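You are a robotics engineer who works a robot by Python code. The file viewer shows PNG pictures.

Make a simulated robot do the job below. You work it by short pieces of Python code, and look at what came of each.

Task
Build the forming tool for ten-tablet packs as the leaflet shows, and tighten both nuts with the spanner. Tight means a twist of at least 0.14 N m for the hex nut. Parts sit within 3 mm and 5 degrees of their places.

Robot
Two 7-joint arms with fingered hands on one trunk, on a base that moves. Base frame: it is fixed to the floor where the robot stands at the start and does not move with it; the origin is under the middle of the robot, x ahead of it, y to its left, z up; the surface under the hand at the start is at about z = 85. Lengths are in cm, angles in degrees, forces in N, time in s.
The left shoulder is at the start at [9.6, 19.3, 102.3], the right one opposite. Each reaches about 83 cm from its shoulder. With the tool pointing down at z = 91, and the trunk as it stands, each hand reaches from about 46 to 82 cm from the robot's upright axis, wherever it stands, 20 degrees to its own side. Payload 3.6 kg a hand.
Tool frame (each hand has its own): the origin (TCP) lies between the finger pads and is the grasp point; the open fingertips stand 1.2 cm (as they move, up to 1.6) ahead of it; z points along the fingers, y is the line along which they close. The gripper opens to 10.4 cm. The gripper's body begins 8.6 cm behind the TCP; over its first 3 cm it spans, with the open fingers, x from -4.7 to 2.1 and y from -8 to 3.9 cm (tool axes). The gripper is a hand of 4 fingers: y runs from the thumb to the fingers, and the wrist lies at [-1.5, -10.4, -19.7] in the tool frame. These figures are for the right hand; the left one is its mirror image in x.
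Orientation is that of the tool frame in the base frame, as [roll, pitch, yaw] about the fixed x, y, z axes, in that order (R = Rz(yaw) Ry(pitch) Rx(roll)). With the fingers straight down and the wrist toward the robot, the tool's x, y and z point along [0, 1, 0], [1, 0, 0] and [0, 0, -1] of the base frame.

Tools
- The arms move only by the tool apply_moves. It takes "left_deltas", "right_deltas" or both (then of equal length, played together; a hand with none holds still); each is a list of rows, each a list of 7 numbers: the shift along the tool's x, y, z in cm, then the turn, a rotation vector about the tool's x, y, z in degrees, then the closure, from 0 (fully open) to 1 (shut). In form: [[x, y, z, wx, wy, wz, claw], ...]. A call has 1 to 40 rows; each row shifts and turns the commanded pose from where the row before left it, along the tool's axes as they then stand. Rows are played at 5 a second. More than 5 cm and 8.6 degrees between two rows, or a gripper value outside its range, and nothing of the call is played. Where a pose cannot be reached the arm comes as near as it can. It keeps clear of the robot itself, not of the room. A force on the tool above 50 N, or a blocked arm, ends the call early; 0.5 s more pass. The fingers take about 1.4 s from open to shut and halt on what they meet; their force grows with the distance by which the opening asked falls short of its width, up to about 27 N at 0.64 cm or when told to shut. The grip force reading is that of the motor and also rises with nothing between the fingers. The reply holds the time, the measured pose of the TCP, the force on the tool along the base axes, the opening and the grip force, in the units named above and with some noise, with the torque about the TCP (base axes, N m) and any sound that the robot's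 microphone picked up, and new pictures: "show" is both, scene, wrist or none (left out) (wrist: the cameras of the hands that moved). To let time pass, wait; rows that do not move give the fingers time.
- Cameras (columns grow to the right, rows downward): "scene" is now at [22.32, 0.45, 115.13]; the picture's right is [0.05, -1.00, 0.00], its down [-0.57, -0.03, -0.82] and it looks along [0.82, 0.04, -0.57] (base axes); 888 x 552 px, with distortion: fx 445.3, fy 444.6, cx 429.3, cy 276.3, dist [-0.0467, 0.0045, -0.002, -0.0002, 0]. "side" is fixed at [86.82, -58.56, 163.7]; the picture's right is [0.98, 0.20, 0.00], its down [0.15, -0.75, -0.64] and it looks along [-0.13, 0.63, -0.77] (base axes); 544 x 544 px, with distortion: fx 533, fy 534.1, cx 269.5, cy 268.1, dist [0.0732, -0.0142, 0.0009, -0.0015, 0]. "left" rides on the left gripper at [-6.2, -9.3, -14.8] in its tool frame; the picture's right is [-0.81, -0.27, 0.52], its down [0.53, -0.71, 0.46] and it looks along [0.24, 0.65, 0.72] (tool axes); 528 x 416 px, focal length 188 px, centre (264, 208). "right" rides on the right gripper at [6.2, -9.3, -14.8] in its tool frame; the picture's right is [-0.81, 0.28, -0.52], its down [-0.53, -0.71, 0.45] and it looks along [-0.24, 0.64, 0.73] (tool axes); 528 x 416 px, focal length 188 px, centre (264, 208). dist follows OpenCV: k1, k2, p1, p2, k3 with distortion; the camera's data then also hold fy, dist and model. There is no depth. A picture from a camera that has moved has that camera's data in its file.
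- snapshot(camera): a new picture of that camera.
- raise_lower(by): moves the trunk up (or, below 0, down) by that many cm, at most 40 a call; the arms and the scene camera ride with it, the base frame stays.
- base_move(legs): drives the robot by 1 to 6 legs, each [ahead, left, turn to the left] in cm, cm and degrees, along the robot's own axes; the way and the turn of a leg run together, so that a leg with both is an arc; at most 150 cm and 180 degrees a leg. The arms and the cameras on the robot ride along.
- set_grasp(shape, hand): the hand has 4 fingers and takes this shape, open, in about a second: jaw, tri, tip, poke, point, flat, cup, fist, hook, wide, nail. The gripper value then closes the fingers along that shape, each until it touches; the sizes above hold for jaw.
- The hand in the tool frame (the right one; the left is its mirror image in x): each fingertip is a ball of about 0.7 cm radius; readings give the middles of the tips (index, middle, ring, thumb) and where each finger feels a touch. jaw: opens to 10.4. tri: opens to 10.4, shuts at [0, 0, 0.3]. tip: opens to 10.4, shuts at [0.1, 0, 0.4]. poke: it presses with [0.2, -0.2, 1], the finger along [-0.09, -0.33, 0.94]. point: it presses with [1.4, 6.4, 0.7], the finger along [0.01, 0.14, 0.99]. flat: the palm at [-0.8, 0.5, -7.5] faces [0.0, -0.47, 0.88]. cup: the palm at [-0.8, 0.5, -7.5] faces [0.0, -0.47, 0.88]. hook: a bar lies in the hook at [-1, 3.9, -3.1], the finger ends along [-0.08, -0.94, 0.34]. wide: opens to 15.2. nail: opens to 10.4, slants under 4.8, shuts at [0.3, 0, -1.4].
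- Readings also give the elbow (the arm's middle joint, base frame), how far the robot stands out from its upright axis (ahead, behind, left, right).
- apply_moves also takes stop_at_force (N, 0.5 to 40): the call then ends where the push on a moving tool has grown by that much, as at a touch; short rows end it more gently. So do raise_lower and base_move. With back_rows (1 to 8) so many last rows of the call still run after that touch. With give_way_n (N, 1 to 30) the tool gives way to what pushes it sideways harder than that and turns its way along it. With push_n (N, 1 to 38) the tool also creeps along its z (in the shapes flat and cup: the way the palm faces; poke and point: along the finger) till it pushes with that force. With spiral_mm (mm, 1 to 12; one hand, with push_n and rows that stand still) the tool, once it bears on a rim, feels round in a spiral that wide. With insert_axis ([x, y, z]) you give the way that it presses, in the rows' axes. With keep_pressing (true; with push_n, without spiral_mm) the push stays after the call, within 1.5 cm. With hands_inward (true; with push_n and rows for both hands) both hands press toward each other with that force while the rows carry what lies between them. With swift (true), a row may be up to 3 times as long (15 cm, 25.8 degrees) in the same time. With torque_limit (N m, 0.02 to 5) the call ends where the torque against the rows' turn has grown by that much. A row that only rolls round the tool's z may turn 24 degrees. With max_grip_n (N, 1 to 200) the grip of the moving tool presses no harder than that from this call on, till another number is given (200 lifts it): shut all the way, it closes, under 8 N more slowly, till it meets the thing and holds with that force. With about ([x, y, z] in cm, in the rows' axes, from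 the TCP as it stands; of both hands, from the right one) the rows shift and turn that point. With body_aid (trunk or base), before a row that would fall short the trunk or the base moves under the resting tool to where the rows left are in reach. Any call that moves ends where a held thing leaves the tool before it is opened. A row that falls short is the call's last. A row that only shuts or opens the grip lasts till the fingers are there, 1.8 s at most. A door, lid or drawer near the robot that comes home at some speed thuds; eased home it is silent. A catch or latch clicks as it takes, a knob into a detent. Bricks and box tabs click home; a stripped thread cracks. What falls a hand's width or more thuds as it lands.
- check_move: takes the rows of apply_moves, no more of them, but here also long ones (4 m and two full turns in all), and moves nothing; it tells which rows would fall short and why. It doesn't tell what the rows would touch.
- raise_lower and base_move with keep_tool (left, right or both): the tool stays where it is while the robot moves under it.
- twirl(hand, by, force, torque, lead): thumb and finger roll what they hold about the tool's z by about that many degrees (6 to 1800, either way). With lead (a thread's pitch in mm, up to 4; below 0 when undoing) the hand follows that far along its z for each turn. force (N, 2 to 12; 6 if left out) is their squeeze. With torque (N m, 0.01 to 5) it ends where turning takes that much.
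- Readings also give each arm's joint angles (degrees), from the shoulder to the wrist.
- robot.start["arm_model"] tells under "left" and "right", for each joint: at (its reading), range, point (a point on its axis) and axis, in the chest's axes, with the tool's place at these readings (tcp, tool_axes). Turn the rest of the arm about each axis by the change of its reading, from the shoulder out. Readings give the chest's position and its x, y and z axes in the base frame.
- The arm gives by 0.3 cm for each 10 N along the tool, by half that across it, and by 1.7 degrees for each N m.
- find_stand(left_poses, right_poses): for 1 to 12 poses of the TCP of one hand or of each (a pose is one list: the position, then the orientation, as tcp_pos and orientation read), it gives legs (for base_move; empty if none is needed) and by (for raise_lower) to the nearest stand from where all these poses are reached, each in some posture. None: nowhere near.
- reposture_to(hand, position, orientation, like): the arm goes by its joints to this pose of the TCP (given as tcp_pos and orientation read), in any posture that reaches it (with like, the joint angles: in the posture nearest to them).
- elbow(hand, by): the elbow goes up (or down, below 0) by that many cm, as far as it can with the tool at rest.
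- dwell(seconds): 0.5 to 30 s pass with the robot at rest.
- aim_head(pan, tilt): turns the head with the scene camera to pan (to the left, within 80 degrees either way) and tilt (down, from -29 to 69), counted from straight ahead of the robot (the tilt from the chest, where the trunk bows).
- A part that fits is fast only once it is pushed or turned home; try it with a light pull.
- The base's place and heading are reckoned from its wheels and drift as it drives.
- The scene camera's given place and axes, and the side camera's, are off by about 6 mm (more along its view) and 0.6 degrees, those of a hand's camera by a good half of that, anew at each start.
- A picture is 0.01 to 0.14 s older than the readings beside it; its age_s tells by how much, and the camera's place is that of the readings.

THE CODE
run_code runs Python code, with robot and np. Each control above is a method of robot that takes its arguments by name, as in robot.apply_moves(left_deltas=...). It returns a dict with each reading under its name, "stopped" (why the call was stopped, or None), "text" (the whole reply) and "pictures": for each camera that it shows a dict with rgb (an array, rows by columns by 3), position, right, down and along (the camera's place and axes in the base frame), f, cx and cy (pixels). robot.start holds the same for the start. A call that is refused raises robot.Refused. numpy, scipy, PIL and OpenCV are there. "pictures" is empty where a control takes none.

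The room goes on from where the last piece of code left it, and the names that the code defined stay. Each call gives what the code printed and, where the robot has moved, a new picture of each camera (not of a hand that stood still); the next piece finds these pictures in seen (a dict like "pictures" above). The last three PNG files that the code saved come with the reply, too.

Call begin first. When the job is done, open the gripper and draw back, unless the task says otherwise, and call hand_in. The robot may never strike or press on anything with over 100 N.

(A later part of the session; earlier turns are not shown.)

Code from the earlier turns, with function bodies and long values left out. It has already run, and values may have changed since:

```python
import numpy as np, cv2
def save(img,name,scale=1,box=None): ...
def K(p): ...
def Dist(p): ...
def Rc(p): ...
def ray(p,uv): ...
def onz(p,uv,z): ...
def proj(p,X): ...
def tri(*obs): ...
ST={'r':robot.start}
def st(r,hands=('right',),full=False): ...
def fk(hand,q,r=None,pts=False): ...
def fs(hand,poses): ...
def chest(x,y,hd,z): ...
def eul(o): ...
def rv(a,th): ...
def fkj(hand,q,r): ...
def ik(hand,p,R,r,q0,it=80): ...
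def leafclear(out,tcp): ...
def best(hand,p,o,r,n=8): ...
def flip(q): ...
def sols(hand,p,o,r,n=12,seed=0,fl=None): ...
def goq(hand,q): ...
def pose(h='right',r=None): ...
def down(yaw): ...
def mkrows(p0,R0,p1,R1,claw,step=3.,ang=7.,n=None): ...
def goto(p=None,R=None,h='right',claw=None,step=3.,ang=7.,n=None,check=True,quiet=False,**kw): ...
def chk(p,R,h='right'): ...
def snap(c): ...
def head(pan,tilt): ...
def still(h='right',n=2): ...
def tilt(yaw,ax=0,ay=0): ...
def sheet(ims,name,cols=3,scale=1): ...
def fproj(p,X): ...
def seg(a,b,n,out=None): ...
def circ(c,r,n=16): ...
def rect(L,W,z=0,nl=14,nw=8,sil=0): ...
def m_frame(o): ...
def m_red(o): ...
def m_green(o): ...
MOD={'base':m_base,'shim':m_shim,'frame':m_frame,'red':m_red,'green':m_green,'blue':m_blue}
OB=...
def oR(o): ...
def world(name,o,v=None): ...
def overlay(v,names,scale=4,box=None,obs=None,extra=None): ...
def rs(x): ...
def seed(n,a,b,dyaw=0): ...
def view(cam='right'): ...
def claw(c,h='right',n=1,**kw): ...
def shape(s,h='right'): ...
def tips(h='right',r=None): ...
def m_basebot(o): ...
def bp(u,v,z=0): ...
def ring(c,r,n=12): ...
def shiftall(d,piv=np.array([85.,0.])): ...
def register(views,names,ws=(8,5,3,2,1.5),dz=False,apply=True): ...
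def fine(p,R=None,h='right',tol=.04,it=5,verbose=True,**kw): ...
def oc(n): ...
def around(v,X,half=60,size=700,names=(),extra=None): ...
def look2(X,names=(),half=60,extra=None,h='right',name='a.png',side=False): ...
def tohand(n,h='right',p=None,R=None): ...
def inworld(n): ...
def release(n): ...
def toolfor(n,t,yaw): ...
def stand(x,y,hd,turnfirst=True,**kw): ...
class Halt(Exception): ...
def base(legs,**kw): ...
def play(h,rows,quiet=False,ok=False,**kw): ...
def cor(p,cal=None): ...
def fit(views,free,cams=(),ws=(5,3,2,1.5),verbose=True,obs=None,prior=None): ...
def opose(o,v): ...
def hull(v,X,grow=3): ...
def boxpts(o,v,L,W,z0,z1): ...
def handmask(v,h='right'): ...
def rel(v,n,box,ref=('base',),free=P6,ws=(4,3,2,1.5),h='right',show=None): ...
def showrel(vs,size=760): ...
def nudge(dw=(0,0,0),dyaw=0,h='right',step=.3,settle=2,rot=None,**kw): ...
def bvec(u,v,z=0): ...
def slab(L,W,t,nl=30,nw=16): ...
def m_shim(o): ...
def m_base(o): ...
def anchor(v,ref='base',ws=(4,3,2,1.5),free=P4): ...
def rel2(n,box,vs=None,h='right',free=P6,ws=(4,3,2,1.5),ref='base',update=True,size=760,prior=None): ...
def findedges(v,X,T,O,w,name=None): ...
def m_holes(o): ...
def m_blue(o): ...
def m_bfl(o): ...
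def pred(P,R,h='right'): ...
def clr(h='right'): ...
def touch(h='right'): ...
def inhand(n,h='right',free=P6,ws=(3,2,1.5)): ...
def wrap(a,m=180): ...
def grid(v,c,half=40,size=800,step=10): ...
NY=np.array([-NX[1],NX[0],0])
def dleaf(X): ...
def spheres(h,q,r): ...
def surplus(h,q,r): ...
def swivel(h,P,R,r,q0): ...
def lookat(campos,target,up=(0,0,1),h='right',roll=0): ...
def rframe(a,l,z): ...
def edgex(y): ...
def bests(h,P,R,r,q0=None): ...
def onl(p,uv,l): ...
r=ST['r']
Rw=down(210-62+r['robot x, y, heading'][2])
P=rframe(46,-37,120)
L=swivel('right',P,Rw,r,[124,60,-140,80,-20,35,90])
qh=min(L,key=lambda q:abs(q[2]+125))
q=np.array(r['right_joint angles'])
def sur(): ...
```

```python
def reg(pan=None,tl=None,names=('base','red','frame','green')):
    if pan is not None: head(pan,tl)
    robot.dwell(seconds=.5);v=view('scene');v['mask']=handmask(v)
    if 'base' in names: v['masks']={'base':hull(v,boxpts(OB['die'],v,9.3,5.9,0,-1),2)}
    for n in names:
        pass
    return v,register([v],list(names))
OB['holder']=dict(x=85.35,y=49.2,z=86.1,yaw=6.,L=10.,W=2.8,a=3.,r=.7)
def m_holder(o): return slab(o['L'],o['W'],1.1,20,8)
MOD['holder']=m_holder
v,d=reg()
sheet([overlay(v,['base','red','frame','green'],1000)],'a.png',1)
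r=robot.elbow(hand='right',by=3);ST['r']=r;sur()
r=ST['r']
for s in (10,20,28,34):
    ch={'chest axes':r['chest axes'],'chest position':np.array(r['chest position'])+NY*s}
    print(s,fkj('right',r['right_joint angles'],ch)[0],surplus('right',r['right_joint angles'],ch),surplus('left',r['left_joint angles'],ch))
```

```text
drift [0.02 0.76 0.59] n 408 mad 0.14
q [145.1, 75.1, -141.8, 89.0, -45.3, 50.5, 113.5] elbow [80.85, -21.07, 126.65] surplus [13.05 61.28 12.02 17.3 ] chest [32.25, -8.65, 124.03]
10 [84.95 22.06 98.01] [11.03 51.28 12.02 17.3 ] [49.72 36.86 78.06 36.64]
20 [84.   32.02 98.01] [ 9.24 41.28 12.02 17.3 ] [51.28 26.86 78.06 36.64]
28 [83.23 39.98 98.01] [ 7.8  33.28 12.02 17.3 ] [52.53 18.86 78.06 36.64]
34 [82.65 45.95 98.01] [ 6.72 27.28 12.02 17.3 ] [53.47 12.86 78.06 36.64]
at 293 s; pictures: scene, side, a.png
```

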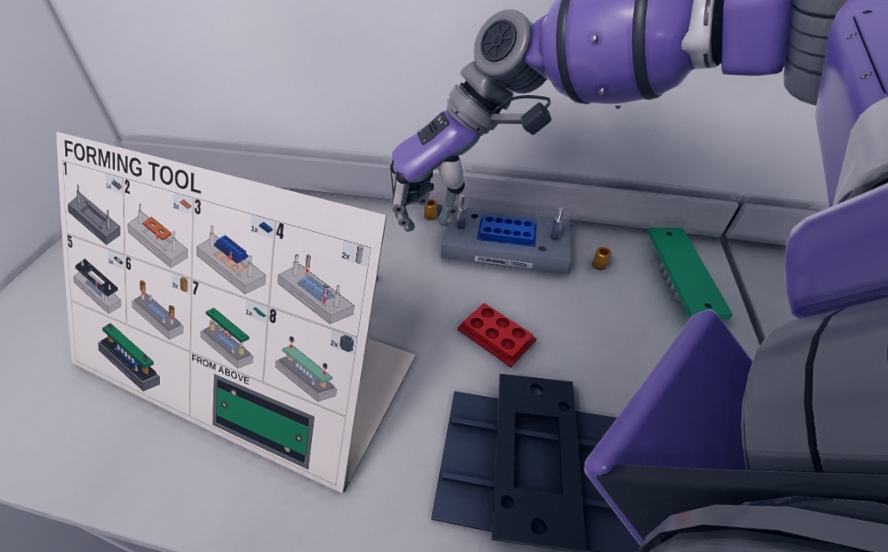

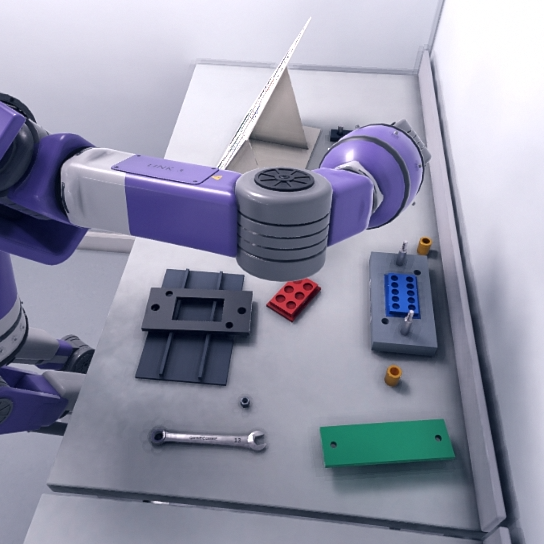

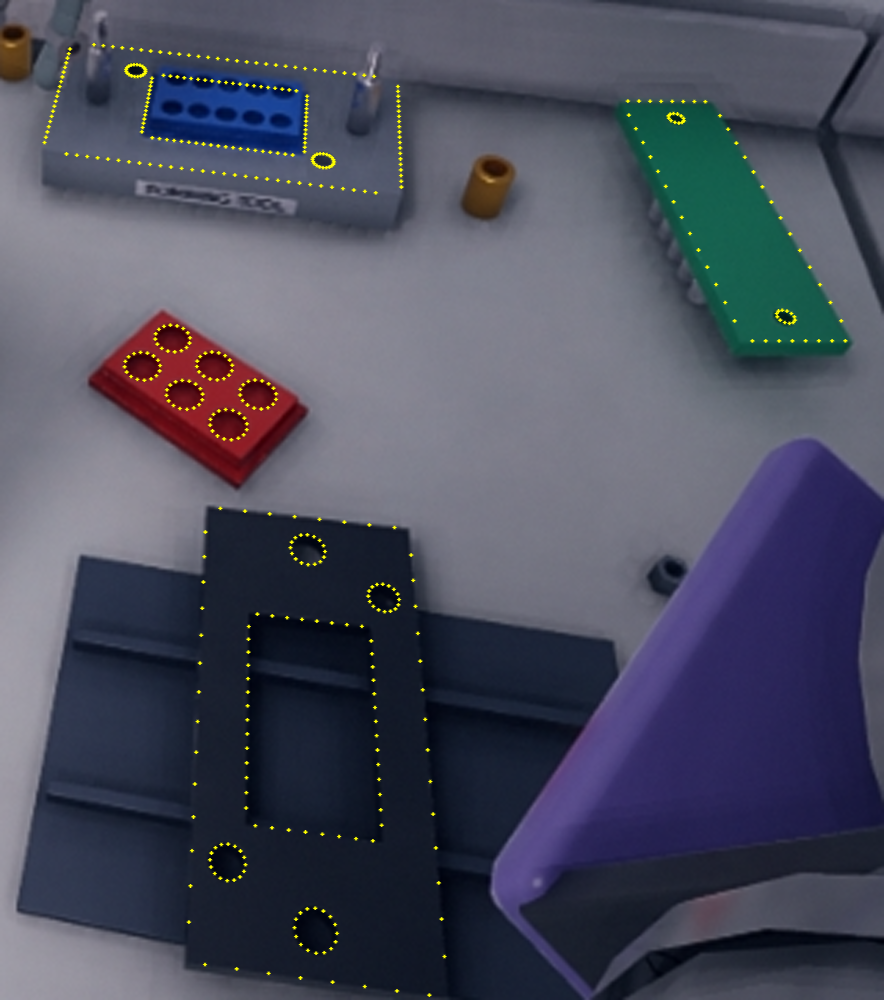

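```python
def slide(s,**kw):
    x,y,h=ST['r']['robot x, y, heading'];return stand(x+NY[0]*s,y+NY[1]*s,h,**kw)
slide(20);sur()
head(-75,35)
```

```text
base [28.64, 8.45, 62.5] None 294.8 [30.42, 11.33, 123.85] [84.04, 32.19, 98.0]
q [145.8, 75.3, -141.9, 89.2, -45.6, 50.8, 113.8] elbow [79.05, -1.23, 126.83] surplus [ 9.27 41.16 11.97 17.31] chest [30.42, 11.33, 123.85]
at 296 s; pictures: scene, right, left, side
```

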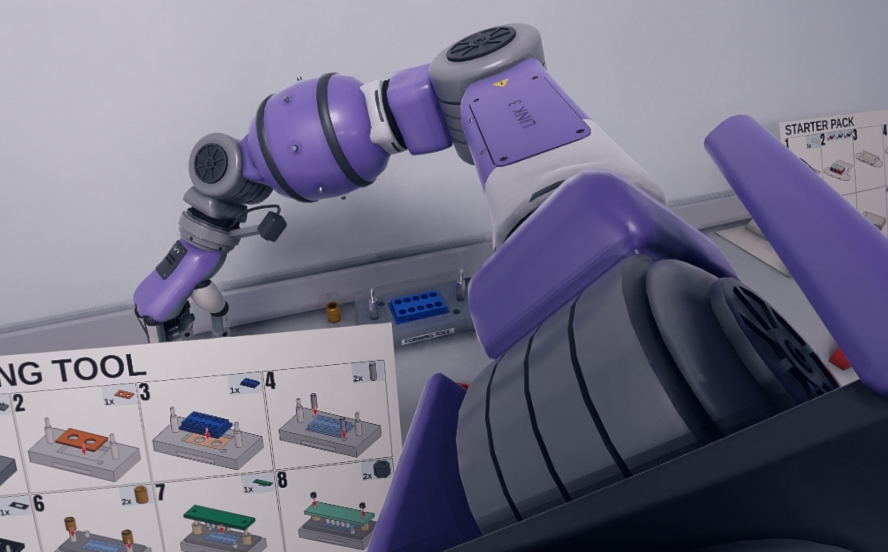

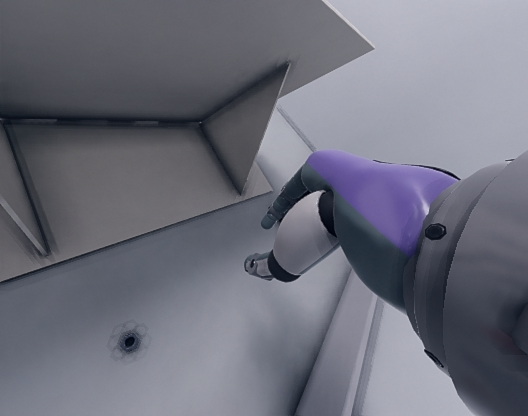

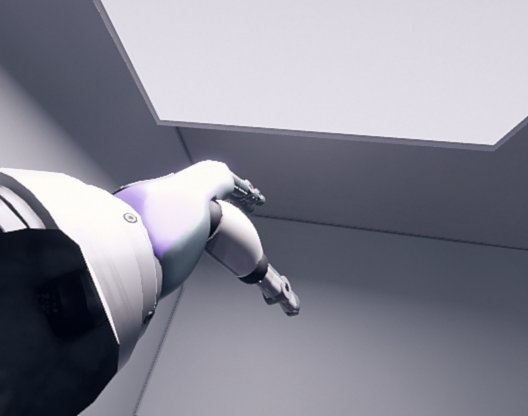

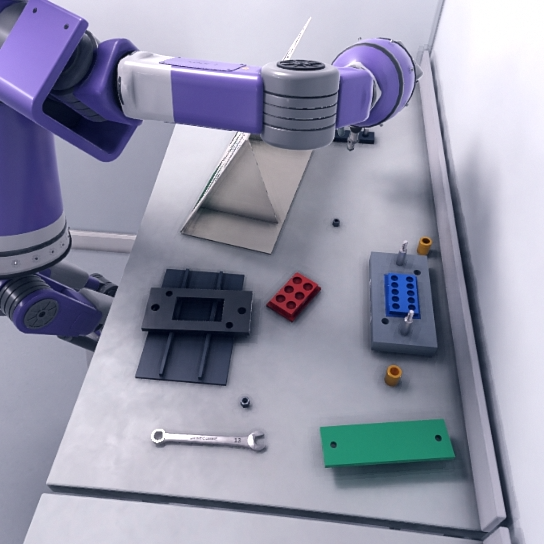

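```python
slide(12);sur()
goto([88,48,95],200,step=1.5,ang=4);still();sur();wa=view()
goto([88,50,92],200,step=1.5,ang=4);still();sur();wb=view()
sheet([around(v,oc('holder')+[0,0,1],60,760,['holder']) for v in (wa,wb)],'a.png',2)
```

```text
base [28.0, 20.01, 62.8] None 297.8 [29.29, 23.44, 123.82] [82.69, 44.31, 98.08]
q [145.8, 75.3, -141.9, 89.2, -45.6, 50.8, 113.8] elbow [77.6, 11.0, 126.35] surplus [ 7.1  28.93 11.95 17.24] chest [29.29, 23.44, 123.82]
right t 299.3 pos [88.24, 48.06, 95.05] ori [180.0, 0.1, -159.9] F [0.3, 0.7, 0.7] T [-0.03, -0.01, 0.05] open 2.92 grip 0.0
q [124.8, 68.6, -124.7, 73.1, -42.6, 47.9, 114.3] elbow [78.87, 15.77, 124.22] surplus [ 6.27 25.93  8.04 14.24] chest [29.23, 23.44, 123.65]
right t 300.8 pos [87.92, 49.89, 91.74] ori [180.0, 0.1, -159.9] F [0.0, 0.4, 1.0] T [-0.02, 0.01, -0.02] open 2.92 grip 0.0
q [118.1, 64.0, -122.8, 68.4, -38.5, 44.8, 110.8] elbow [78.6, 18.19, 123.1] surplus [ 5.22 23.97  8.09 11.19] chest [29.23, 23.44, 123.65]
at 301 s; pictures: scene, right, left, side, a.png
```

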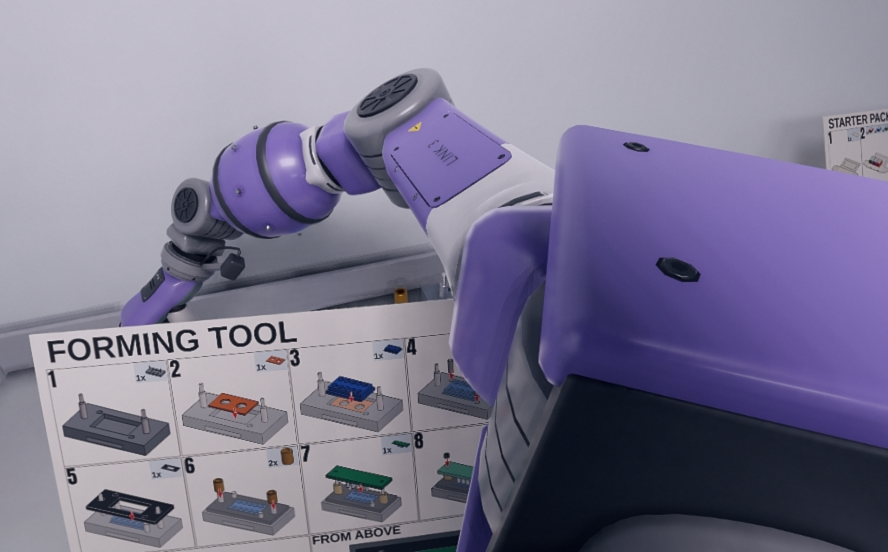

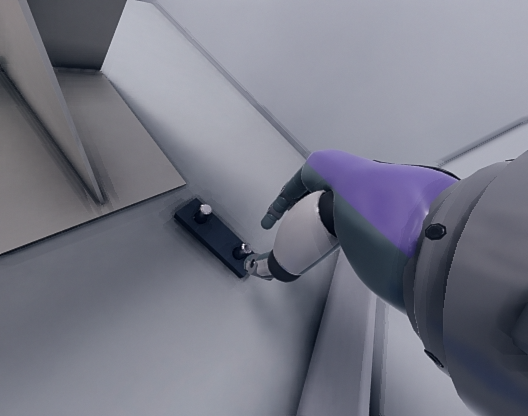

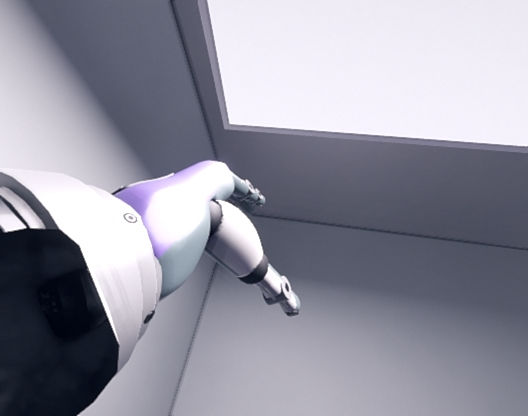

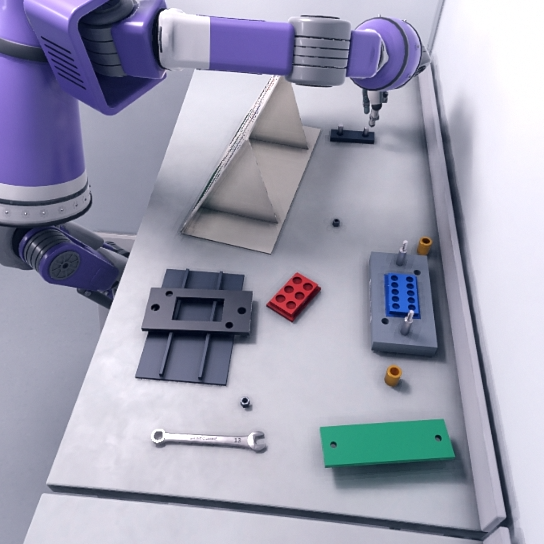

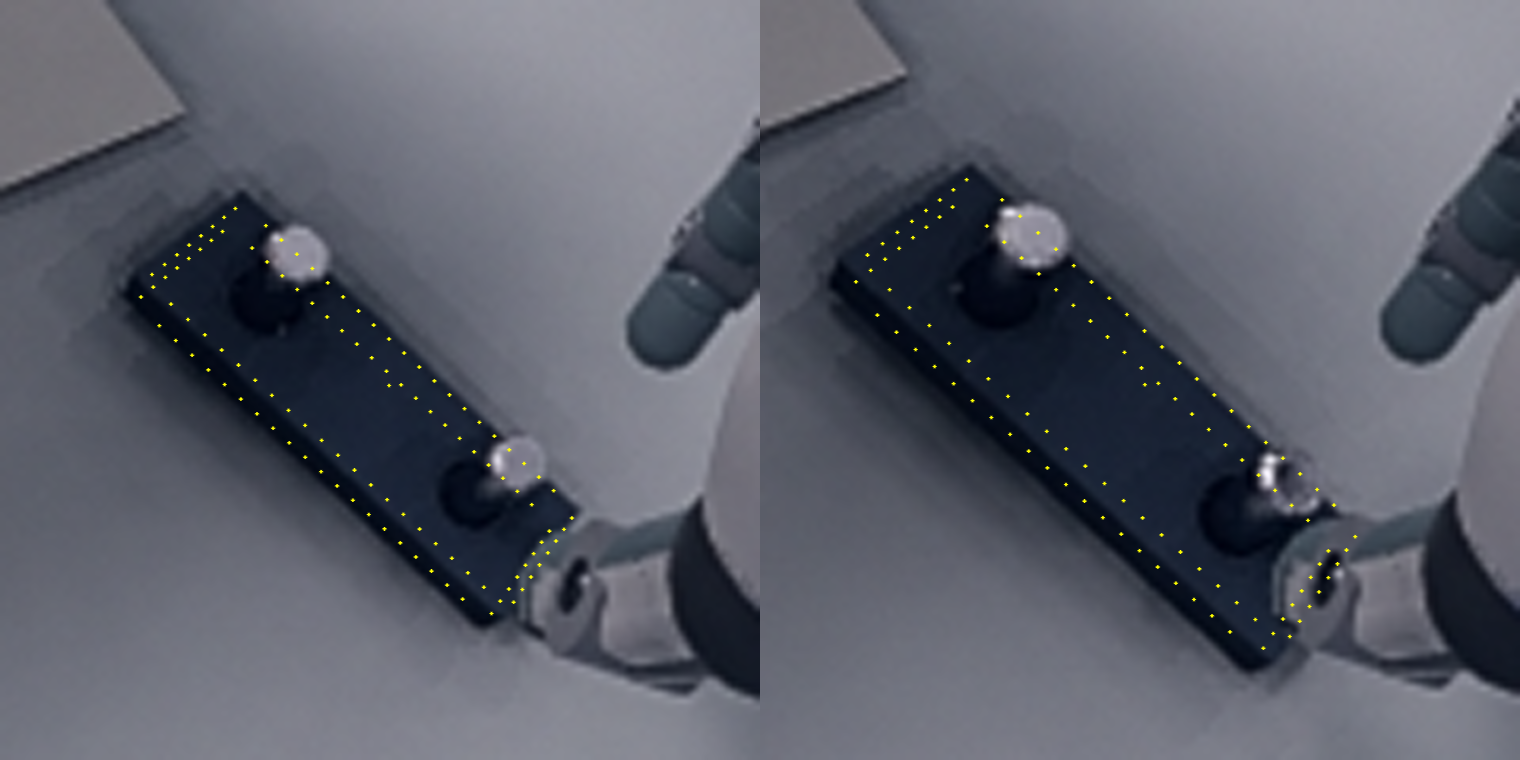

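```python
def around(v,X,half=60,size=700,names=(),extra=None,gamma=1):
    c=fproj(cor(v),np.atleast_2d(X)).mean(0);H,W=v['rgb'].shape[:2]
    x0=int(np.clip(c[0]-half,0,W-2*half));y0=int(np.clip(c[1]-half,0,H-2*half));v['crop']=(x0,y0,size/(2*half))
    u=v if gamma==1 else dict(v,rgb=np.clip((v['rgb']/255.)**gamma*255,0,255).astype(np.uint8))
    return overlay(u,list(names),size,box=(x0,y0,x0+2*half,y0+2*half),extra=X if extra is None else extra)
def uncrop(v,xy):
    x0,y0,s=v['crop'];return (x0+(xy[0]+.5)/s-.5,y0+(xy[1]+.5)/s-.5)
for v in (wa,wb): around(v,oc('holder')+[0,0,1],60,760)
t1=[uncrop(wa,(299,253)),uncrop(wb,(1036-760,236))];t2=[uncrop(wa,(518,462)),uncrop(wb,(1291-760,483))]
print(tri((cor(wa),t1[0]),(cor(wb),t1[1])),tri((cor(wa),t2[0]),(cor(wb),t2[1])))
for z in (88.2,):
    print([onz(cor(v),u,z) for v,u in zip((wa,wb),t1)],[onz(cor(v),u,z) for v,u in zip((wa,wb),t2)])
print([onz(cor(wa),uncrop(wa,u),86.1) for u in ((266,298),(472,494))],[onz(cor(wb),uncrop(wb,u),86.1) for u in ((997-760,287),(1238-760,514))])
for v in (wa,wb): v['mask']=handmask(v)
fit([wa,wb],{'holder':['x','y','yaw','L','W']},ws=(4,3,2))
r=robot.elbow(hand='right',by=3);ST['r']=r;sur()
```

```text
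(array([81.5 , 50.58, 86.74]), array([0.06, 0.06])) (array([87.59, 49.05, 90.22]), array([0.08, 0.08]))
[array([81.77, 49.8 , 88.2 ]), array([81.83, 49.67, 88.2 ])] [array([87.78, 50.37, 88.2 ]), array([87.83, 50.18, 88.2 ])]
[array([81.76, 49.72, 86.1 ]), array([87.76, 50.28, 86.1 ])] [array([81.77, 49.6 , 86.1 ]), array([87.77, 50.18, 86.1 ])]
views n/mad [(44, 0.68), (46, 0.16)]
holder {'x': 84.79, 'y': 49.84, 'yaw': 5.66, 'L': 10.31, 'W': 3.15}
q [127.4, 59.6, -141.2, 68.1, -22.4, 41.4, 101.9] elbow [78.23, 19.71, 125.69] surplus [ 7.29 23.98  8.04 11.25] chest [29.26, 23.39, 123.87]
at 302 s; pictures: scene, side
```

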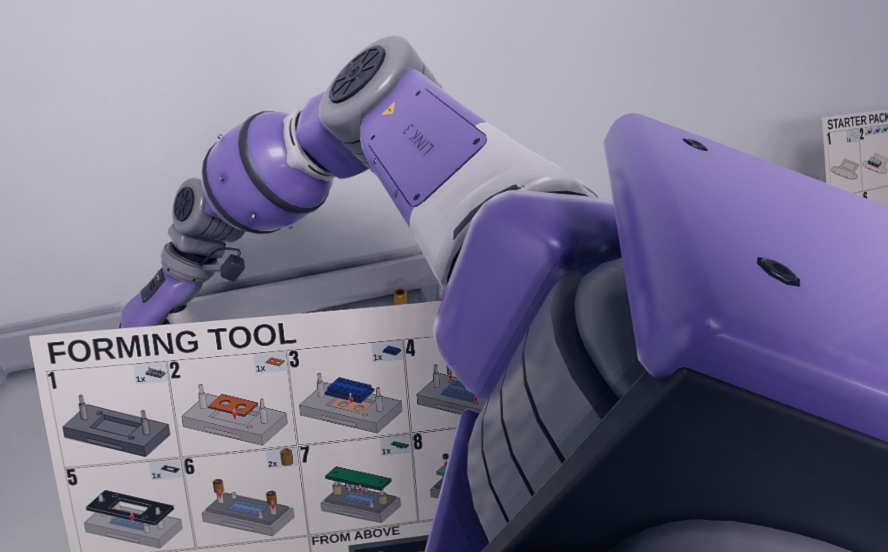

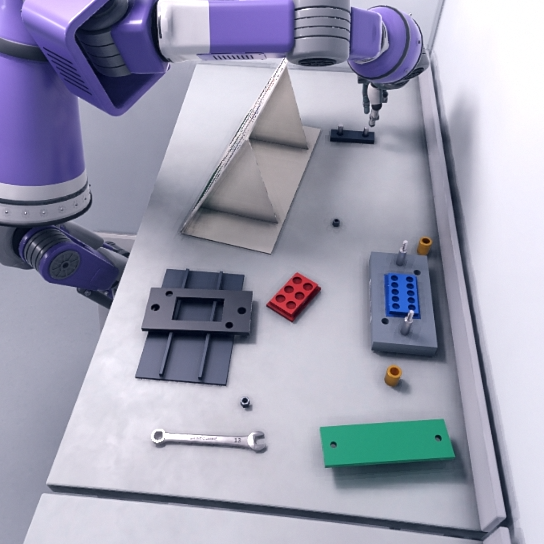

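```python
D=np.array([87.8,50.25,88.2])
goto([D[0],D[1],89.9],200,step=.7);still();sur()
w=view();around(w,D,40,760)
goto([D[0],D[1],87.9],200,step=.4,stop_at_force=3);fine([D[0],D[1],87.9],200,tol=.08,it=3);sur();touch()
w1=view()
sheet([around(v,D,40,760,extra=np.vstack([ring(D,.53),ring(D-[0,0,2.1],.7)]),gamma=.7) for v in (w,w1)],'a.png',2)
```

```text
right t 303.6 pos [87.56, 50.34, 89.92] ori [180.0, 0.2, -159.9] F [0.5, 0.8, -0.2] T [-0.02, -0.02, 0.0] open 2.92 grip 0.0
q [120.5, 59.0, -135.6, 65.8, -23.6, 40.6, 101.3] elbow [78.46, 20.38, 123.97] surplus [ 6.25 23.64  8.36  9.42] chest [29.11, 23.22, 124.22]
right t 305.8 pos [87.87, 50.25, 88.06] ori [179.9, -0.1, -160.2] F [-0.4, 0.3, 1.0] T [0.04, -0.02, 0.0] open 2.92 grip 0.1
right t 307.9 pos [87.68, 50.26, 87.92] ori [179.9, -0.2, -160.1] F [0.3, 0.6, -0.3] T [0.02, 0.02, 0.01] open 2.92 grip 0.0
q [110.8, 60.2, -122.9, 63.3, -31.0, 41.8, 103.8] elbow [77.98, 19.83, 121.57] surplus [ 4.   23.56  8.2   7.24] chest [29.18, 23.33, 123.99]
tips [[0.02, 2.32, 0.35], [-1.01, -0.42, -4.76], [-2.52, -0.64, -5.47], [0.03, -2.42, 0.32]] touch None F [-0.16, 0.8, -0.16] T [0.02, 0.02, 0.01] grip 0.0 open 2.92
at 308 s; pictures: scene, right, side, a.png
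```

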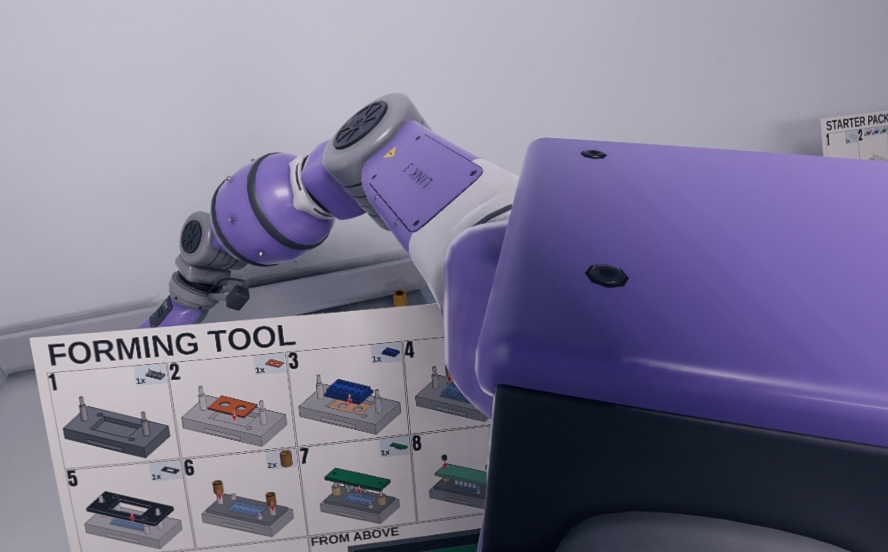

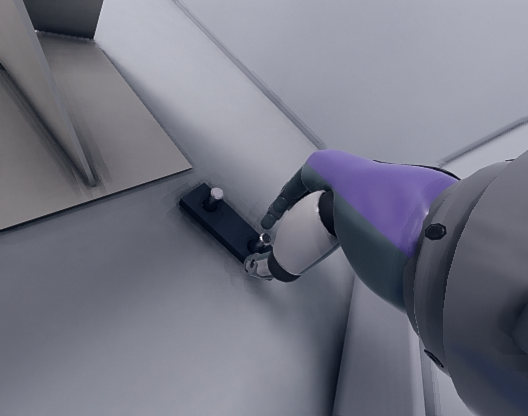

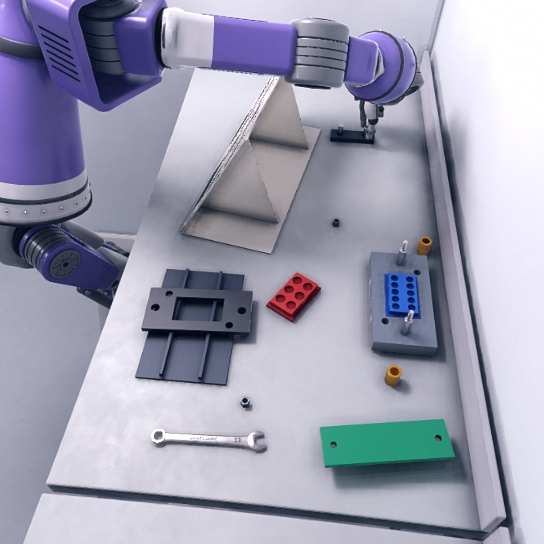

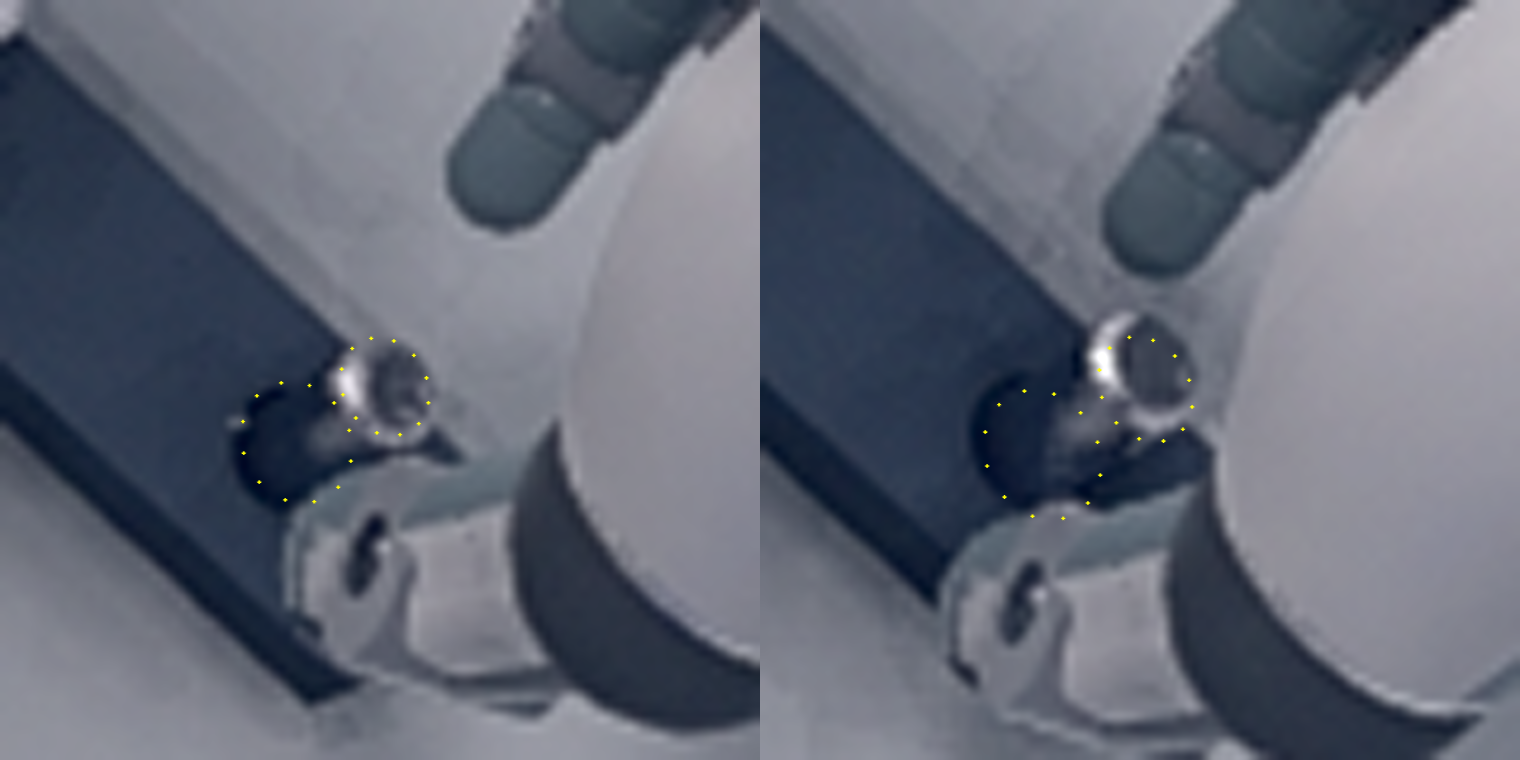

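```python
def intool(v,X,h='right'):
    p,R=v['tool'][h];return R.T@(np.array(X)-p)
Xa=onz(cor(w1),uncrop(w1,(1143-760,371)),88.2);print(intool(w1,Xa))
e=intool(w1,Xa)-[.07,-.05,0];e[2]=0
if np.linalg.norm(e)>.08: nudge(pose()[1]@e,step=.1)
w1=view()
sheet([around(w1,pose()[0]+pose()[1]@[.07,-.05,pose()[0][2]-88.2],40,760,extra=ring(pose()[0]+pose()[1]@[.07,-.05,pose()[0][2]-88.2],.55),gamma=.7)],'a.png',1);sur()
```

```text
[-0.02  0.1  -0.28]
right t 308.8 pos [87.65, 50.34, 87.88] ori [179.9, -0.3, -160.2] F [0.3, 0.1, -0.5] T [0.02, -0.01, -0.01] open 2.92 grip 0.1
q [110.7, 60.0, -122.9, 63.0, -30.9, 41.9, 103.7] elbow [78.29, 20.14, 121.23] surplus [ 3.97 23.52  8.16  7.19] chest [29.18, 23.32, 123.99]
at 309 s; pictures: scene, side, a.png
```

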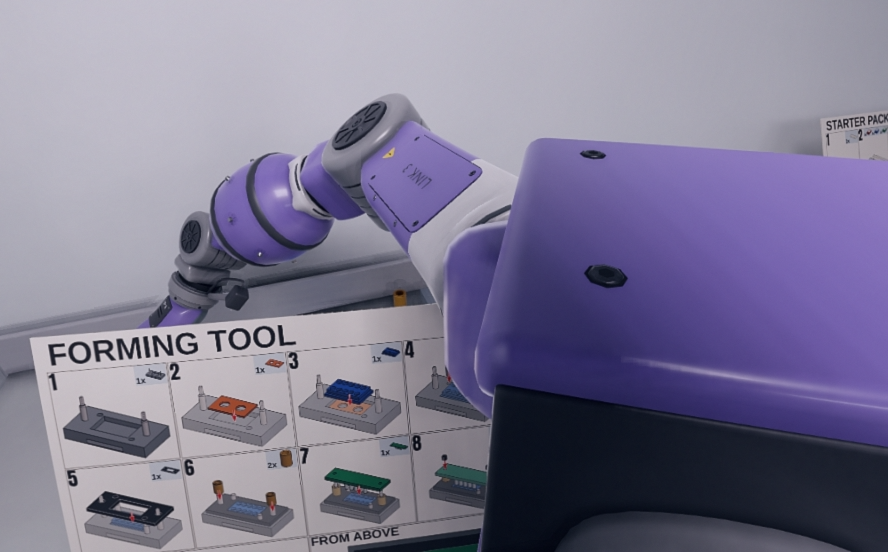

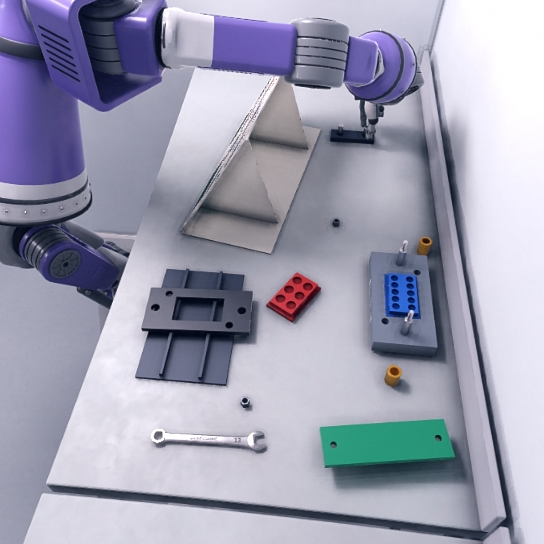

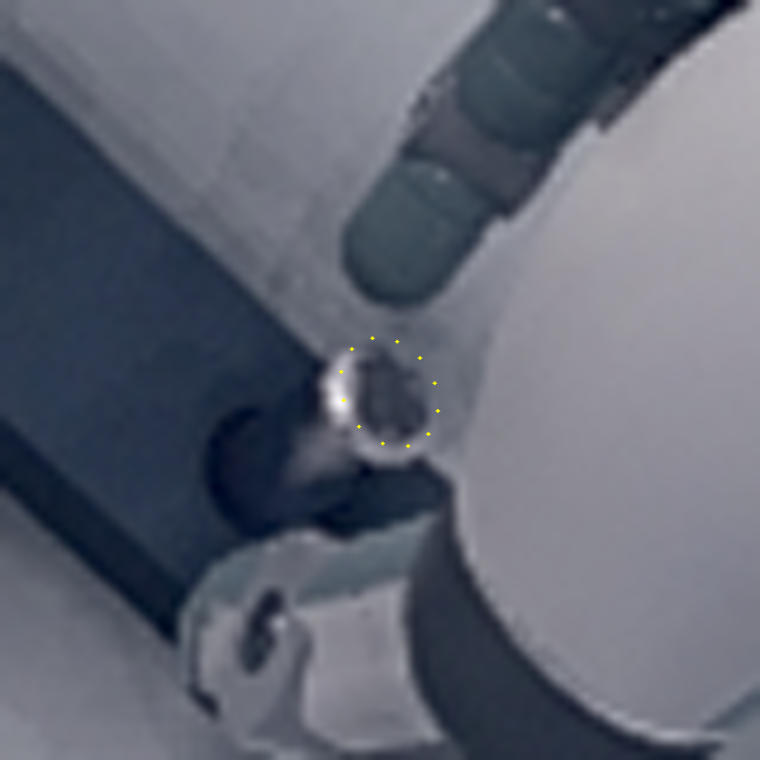

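```python
claw(1,max_grip_n=8);still();touch();w1=view()
nudge([0,0,2],step=.4,stop_at_force=4);touch();w2_=view()
def pinring(v,c=(.07,-.05),z0=-.3,z1=2.9,r=.55):
    p,R=v['tool']['right'];return np.vstack([ring(np.array([c[0],c[1],z]),r) for z in (z0,z1)])@R.T+p
sheet([around(v,v['tool']['right'][0],40,760,extra=pinring(v),gamma=.7) for v in (w1,w2_)],'a.png',2);sur()
```

```text
right t 310.1 pos [87.65, 50.35, 87.89] ori [179.9, -0.2, -160.2] F [-0.3, 0.6, -0.2] T [0.02, -0.02, -0.04] open 0.88 grip 7.7
tips [[0.16, 0.95, 0.43], [-0.93, -0.32, -5.64], [-2.46, -0.63, -6.45], [-0.02, -1.19, 0.31]] touch [[0.09, 0.57, 0.36], None, None, [0.01, -0.63, 0.35]] F [0.08, -0.04, 0.18] T [-0.03, 0.03, -0.01] grip 7.8 open 0.88
right t 312.6 pos [87.68, 50.31, 89.98] ori [179.9, -0.2, -160.2] F [-0.1, 0.6, 0.5] T [-0.03, 0.01, -0.03] open 0.88 grip 7.7
tips [[0.16, 0.95, 0.43], [-0.92, -0.22, -5.88], [-2.47, -0.5, -6.52], [-0.02, -1.19, 0.31]] touch [[0.09, 0.69, 0.43], None, None, [0.01, -0.61, 0.34]] F [-0.15, -0.23, -0.29] T [-0.03, 0.01, -0.03] grip 7.7 open 0.88
q [114.5, 61.3, -124.1, 65.3, -33.4, 43.0, 106.8] elbow [78.22, 19.58, 122.41] surplus [ 4.86 23.53  8.15  9.19] chest [29.18, 23.33, 123.99]
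at 313 s; pictures: scene, right, side, a.png
```

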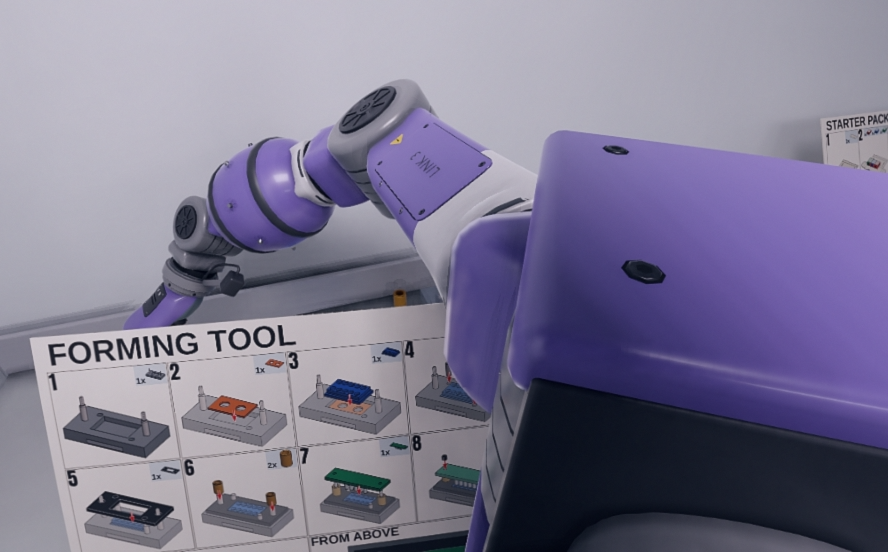

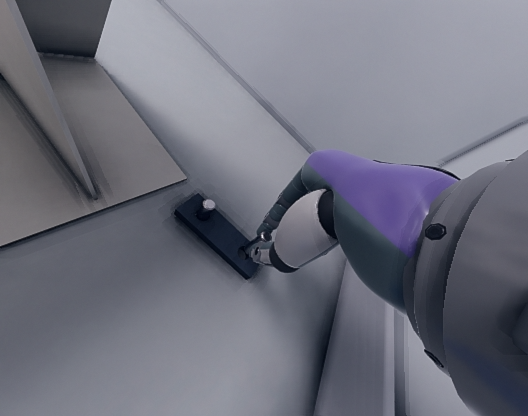

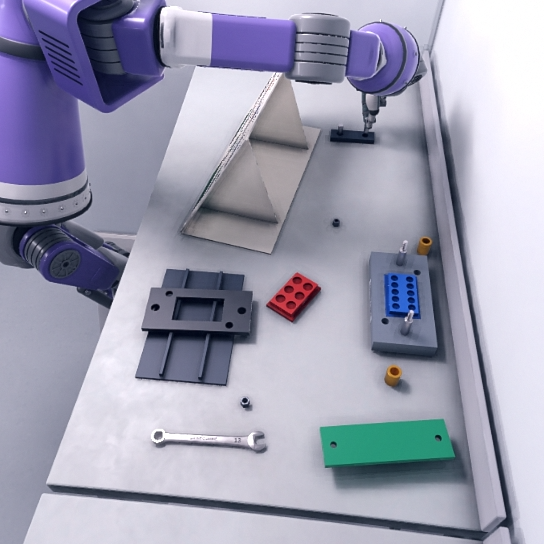

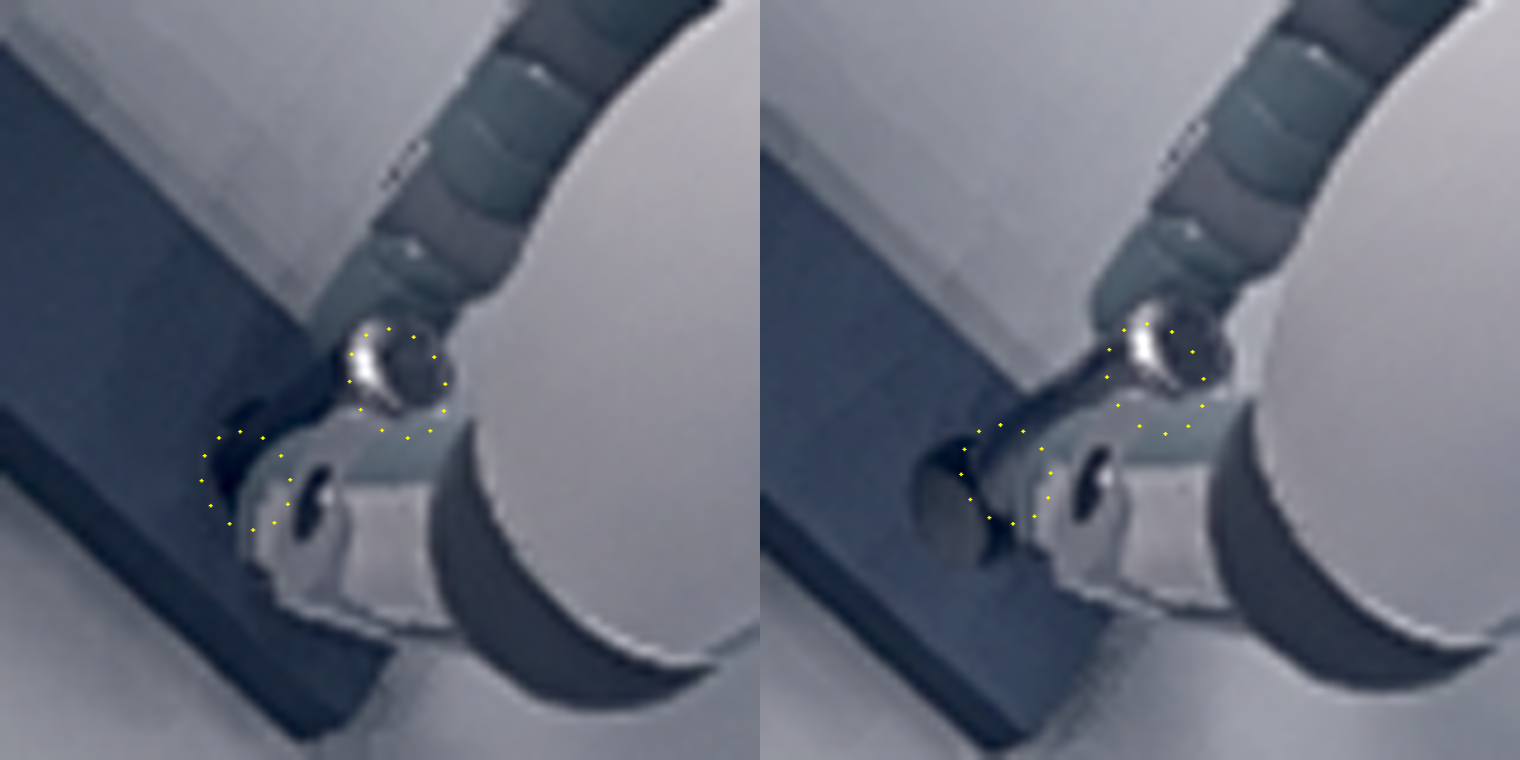

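```python
goto([86,48,93],200,step=1);sur()
slide(-32);sur();touch()
v,d=reg(-50,42)
w=view()
sheet([around(v,pose()[0],30,760,extra=pinring(v),gamma=.7),around(w,pose()[0],40,760,extra=pinring(w),gamma=.7)],'a.png',2)
```

```text
right t 314.1 pos [86.01, 47.99, 93.08] ori [-180.0, -0.2, -159.7] F [-0.1, 0.5, 0.0] T [0.01, -0.01, 0.03] open 0.88 grip 7.6
q [123.4, 68.8, -126.2, 77.5, -43.2, 43.1, 115.7] elbow [78.51, 15.29, 124.15] surplus [ 6.04 25.58 10.   12.21] chest [29.22, 23.35, 123.72]
base [30.75, -12.22, 63.0] None 316.6 [32.26, -8.88, 123.78] [89.04, 15.78, 92.96]
q [123.4, 68.8, -126.1, 77.5, -43.2, 43.2, 115.6] elbow [81.76, -17.06, 123.98] surplus [14.53 58.07 10.03 12.34] chest [32.26, -8.88, 123.78]
tips [[0.16, 0.95, 0.43], [-0.92, -0.22, -5.88], [-2.54, -0.41, -6.53], [0.07, -1.22, 0.33]] touch [[0.07, 0.63, 0.38], None, None, [0.07, -0.63, 0.28]] F None T [-0.01, -0.02, 0.02] grip 8.5 open 0.89
drift [-0.06  0.02  0.04] n 410 mad 0.14
at 318 s; pictures: scene, right, left, side, a.png
```

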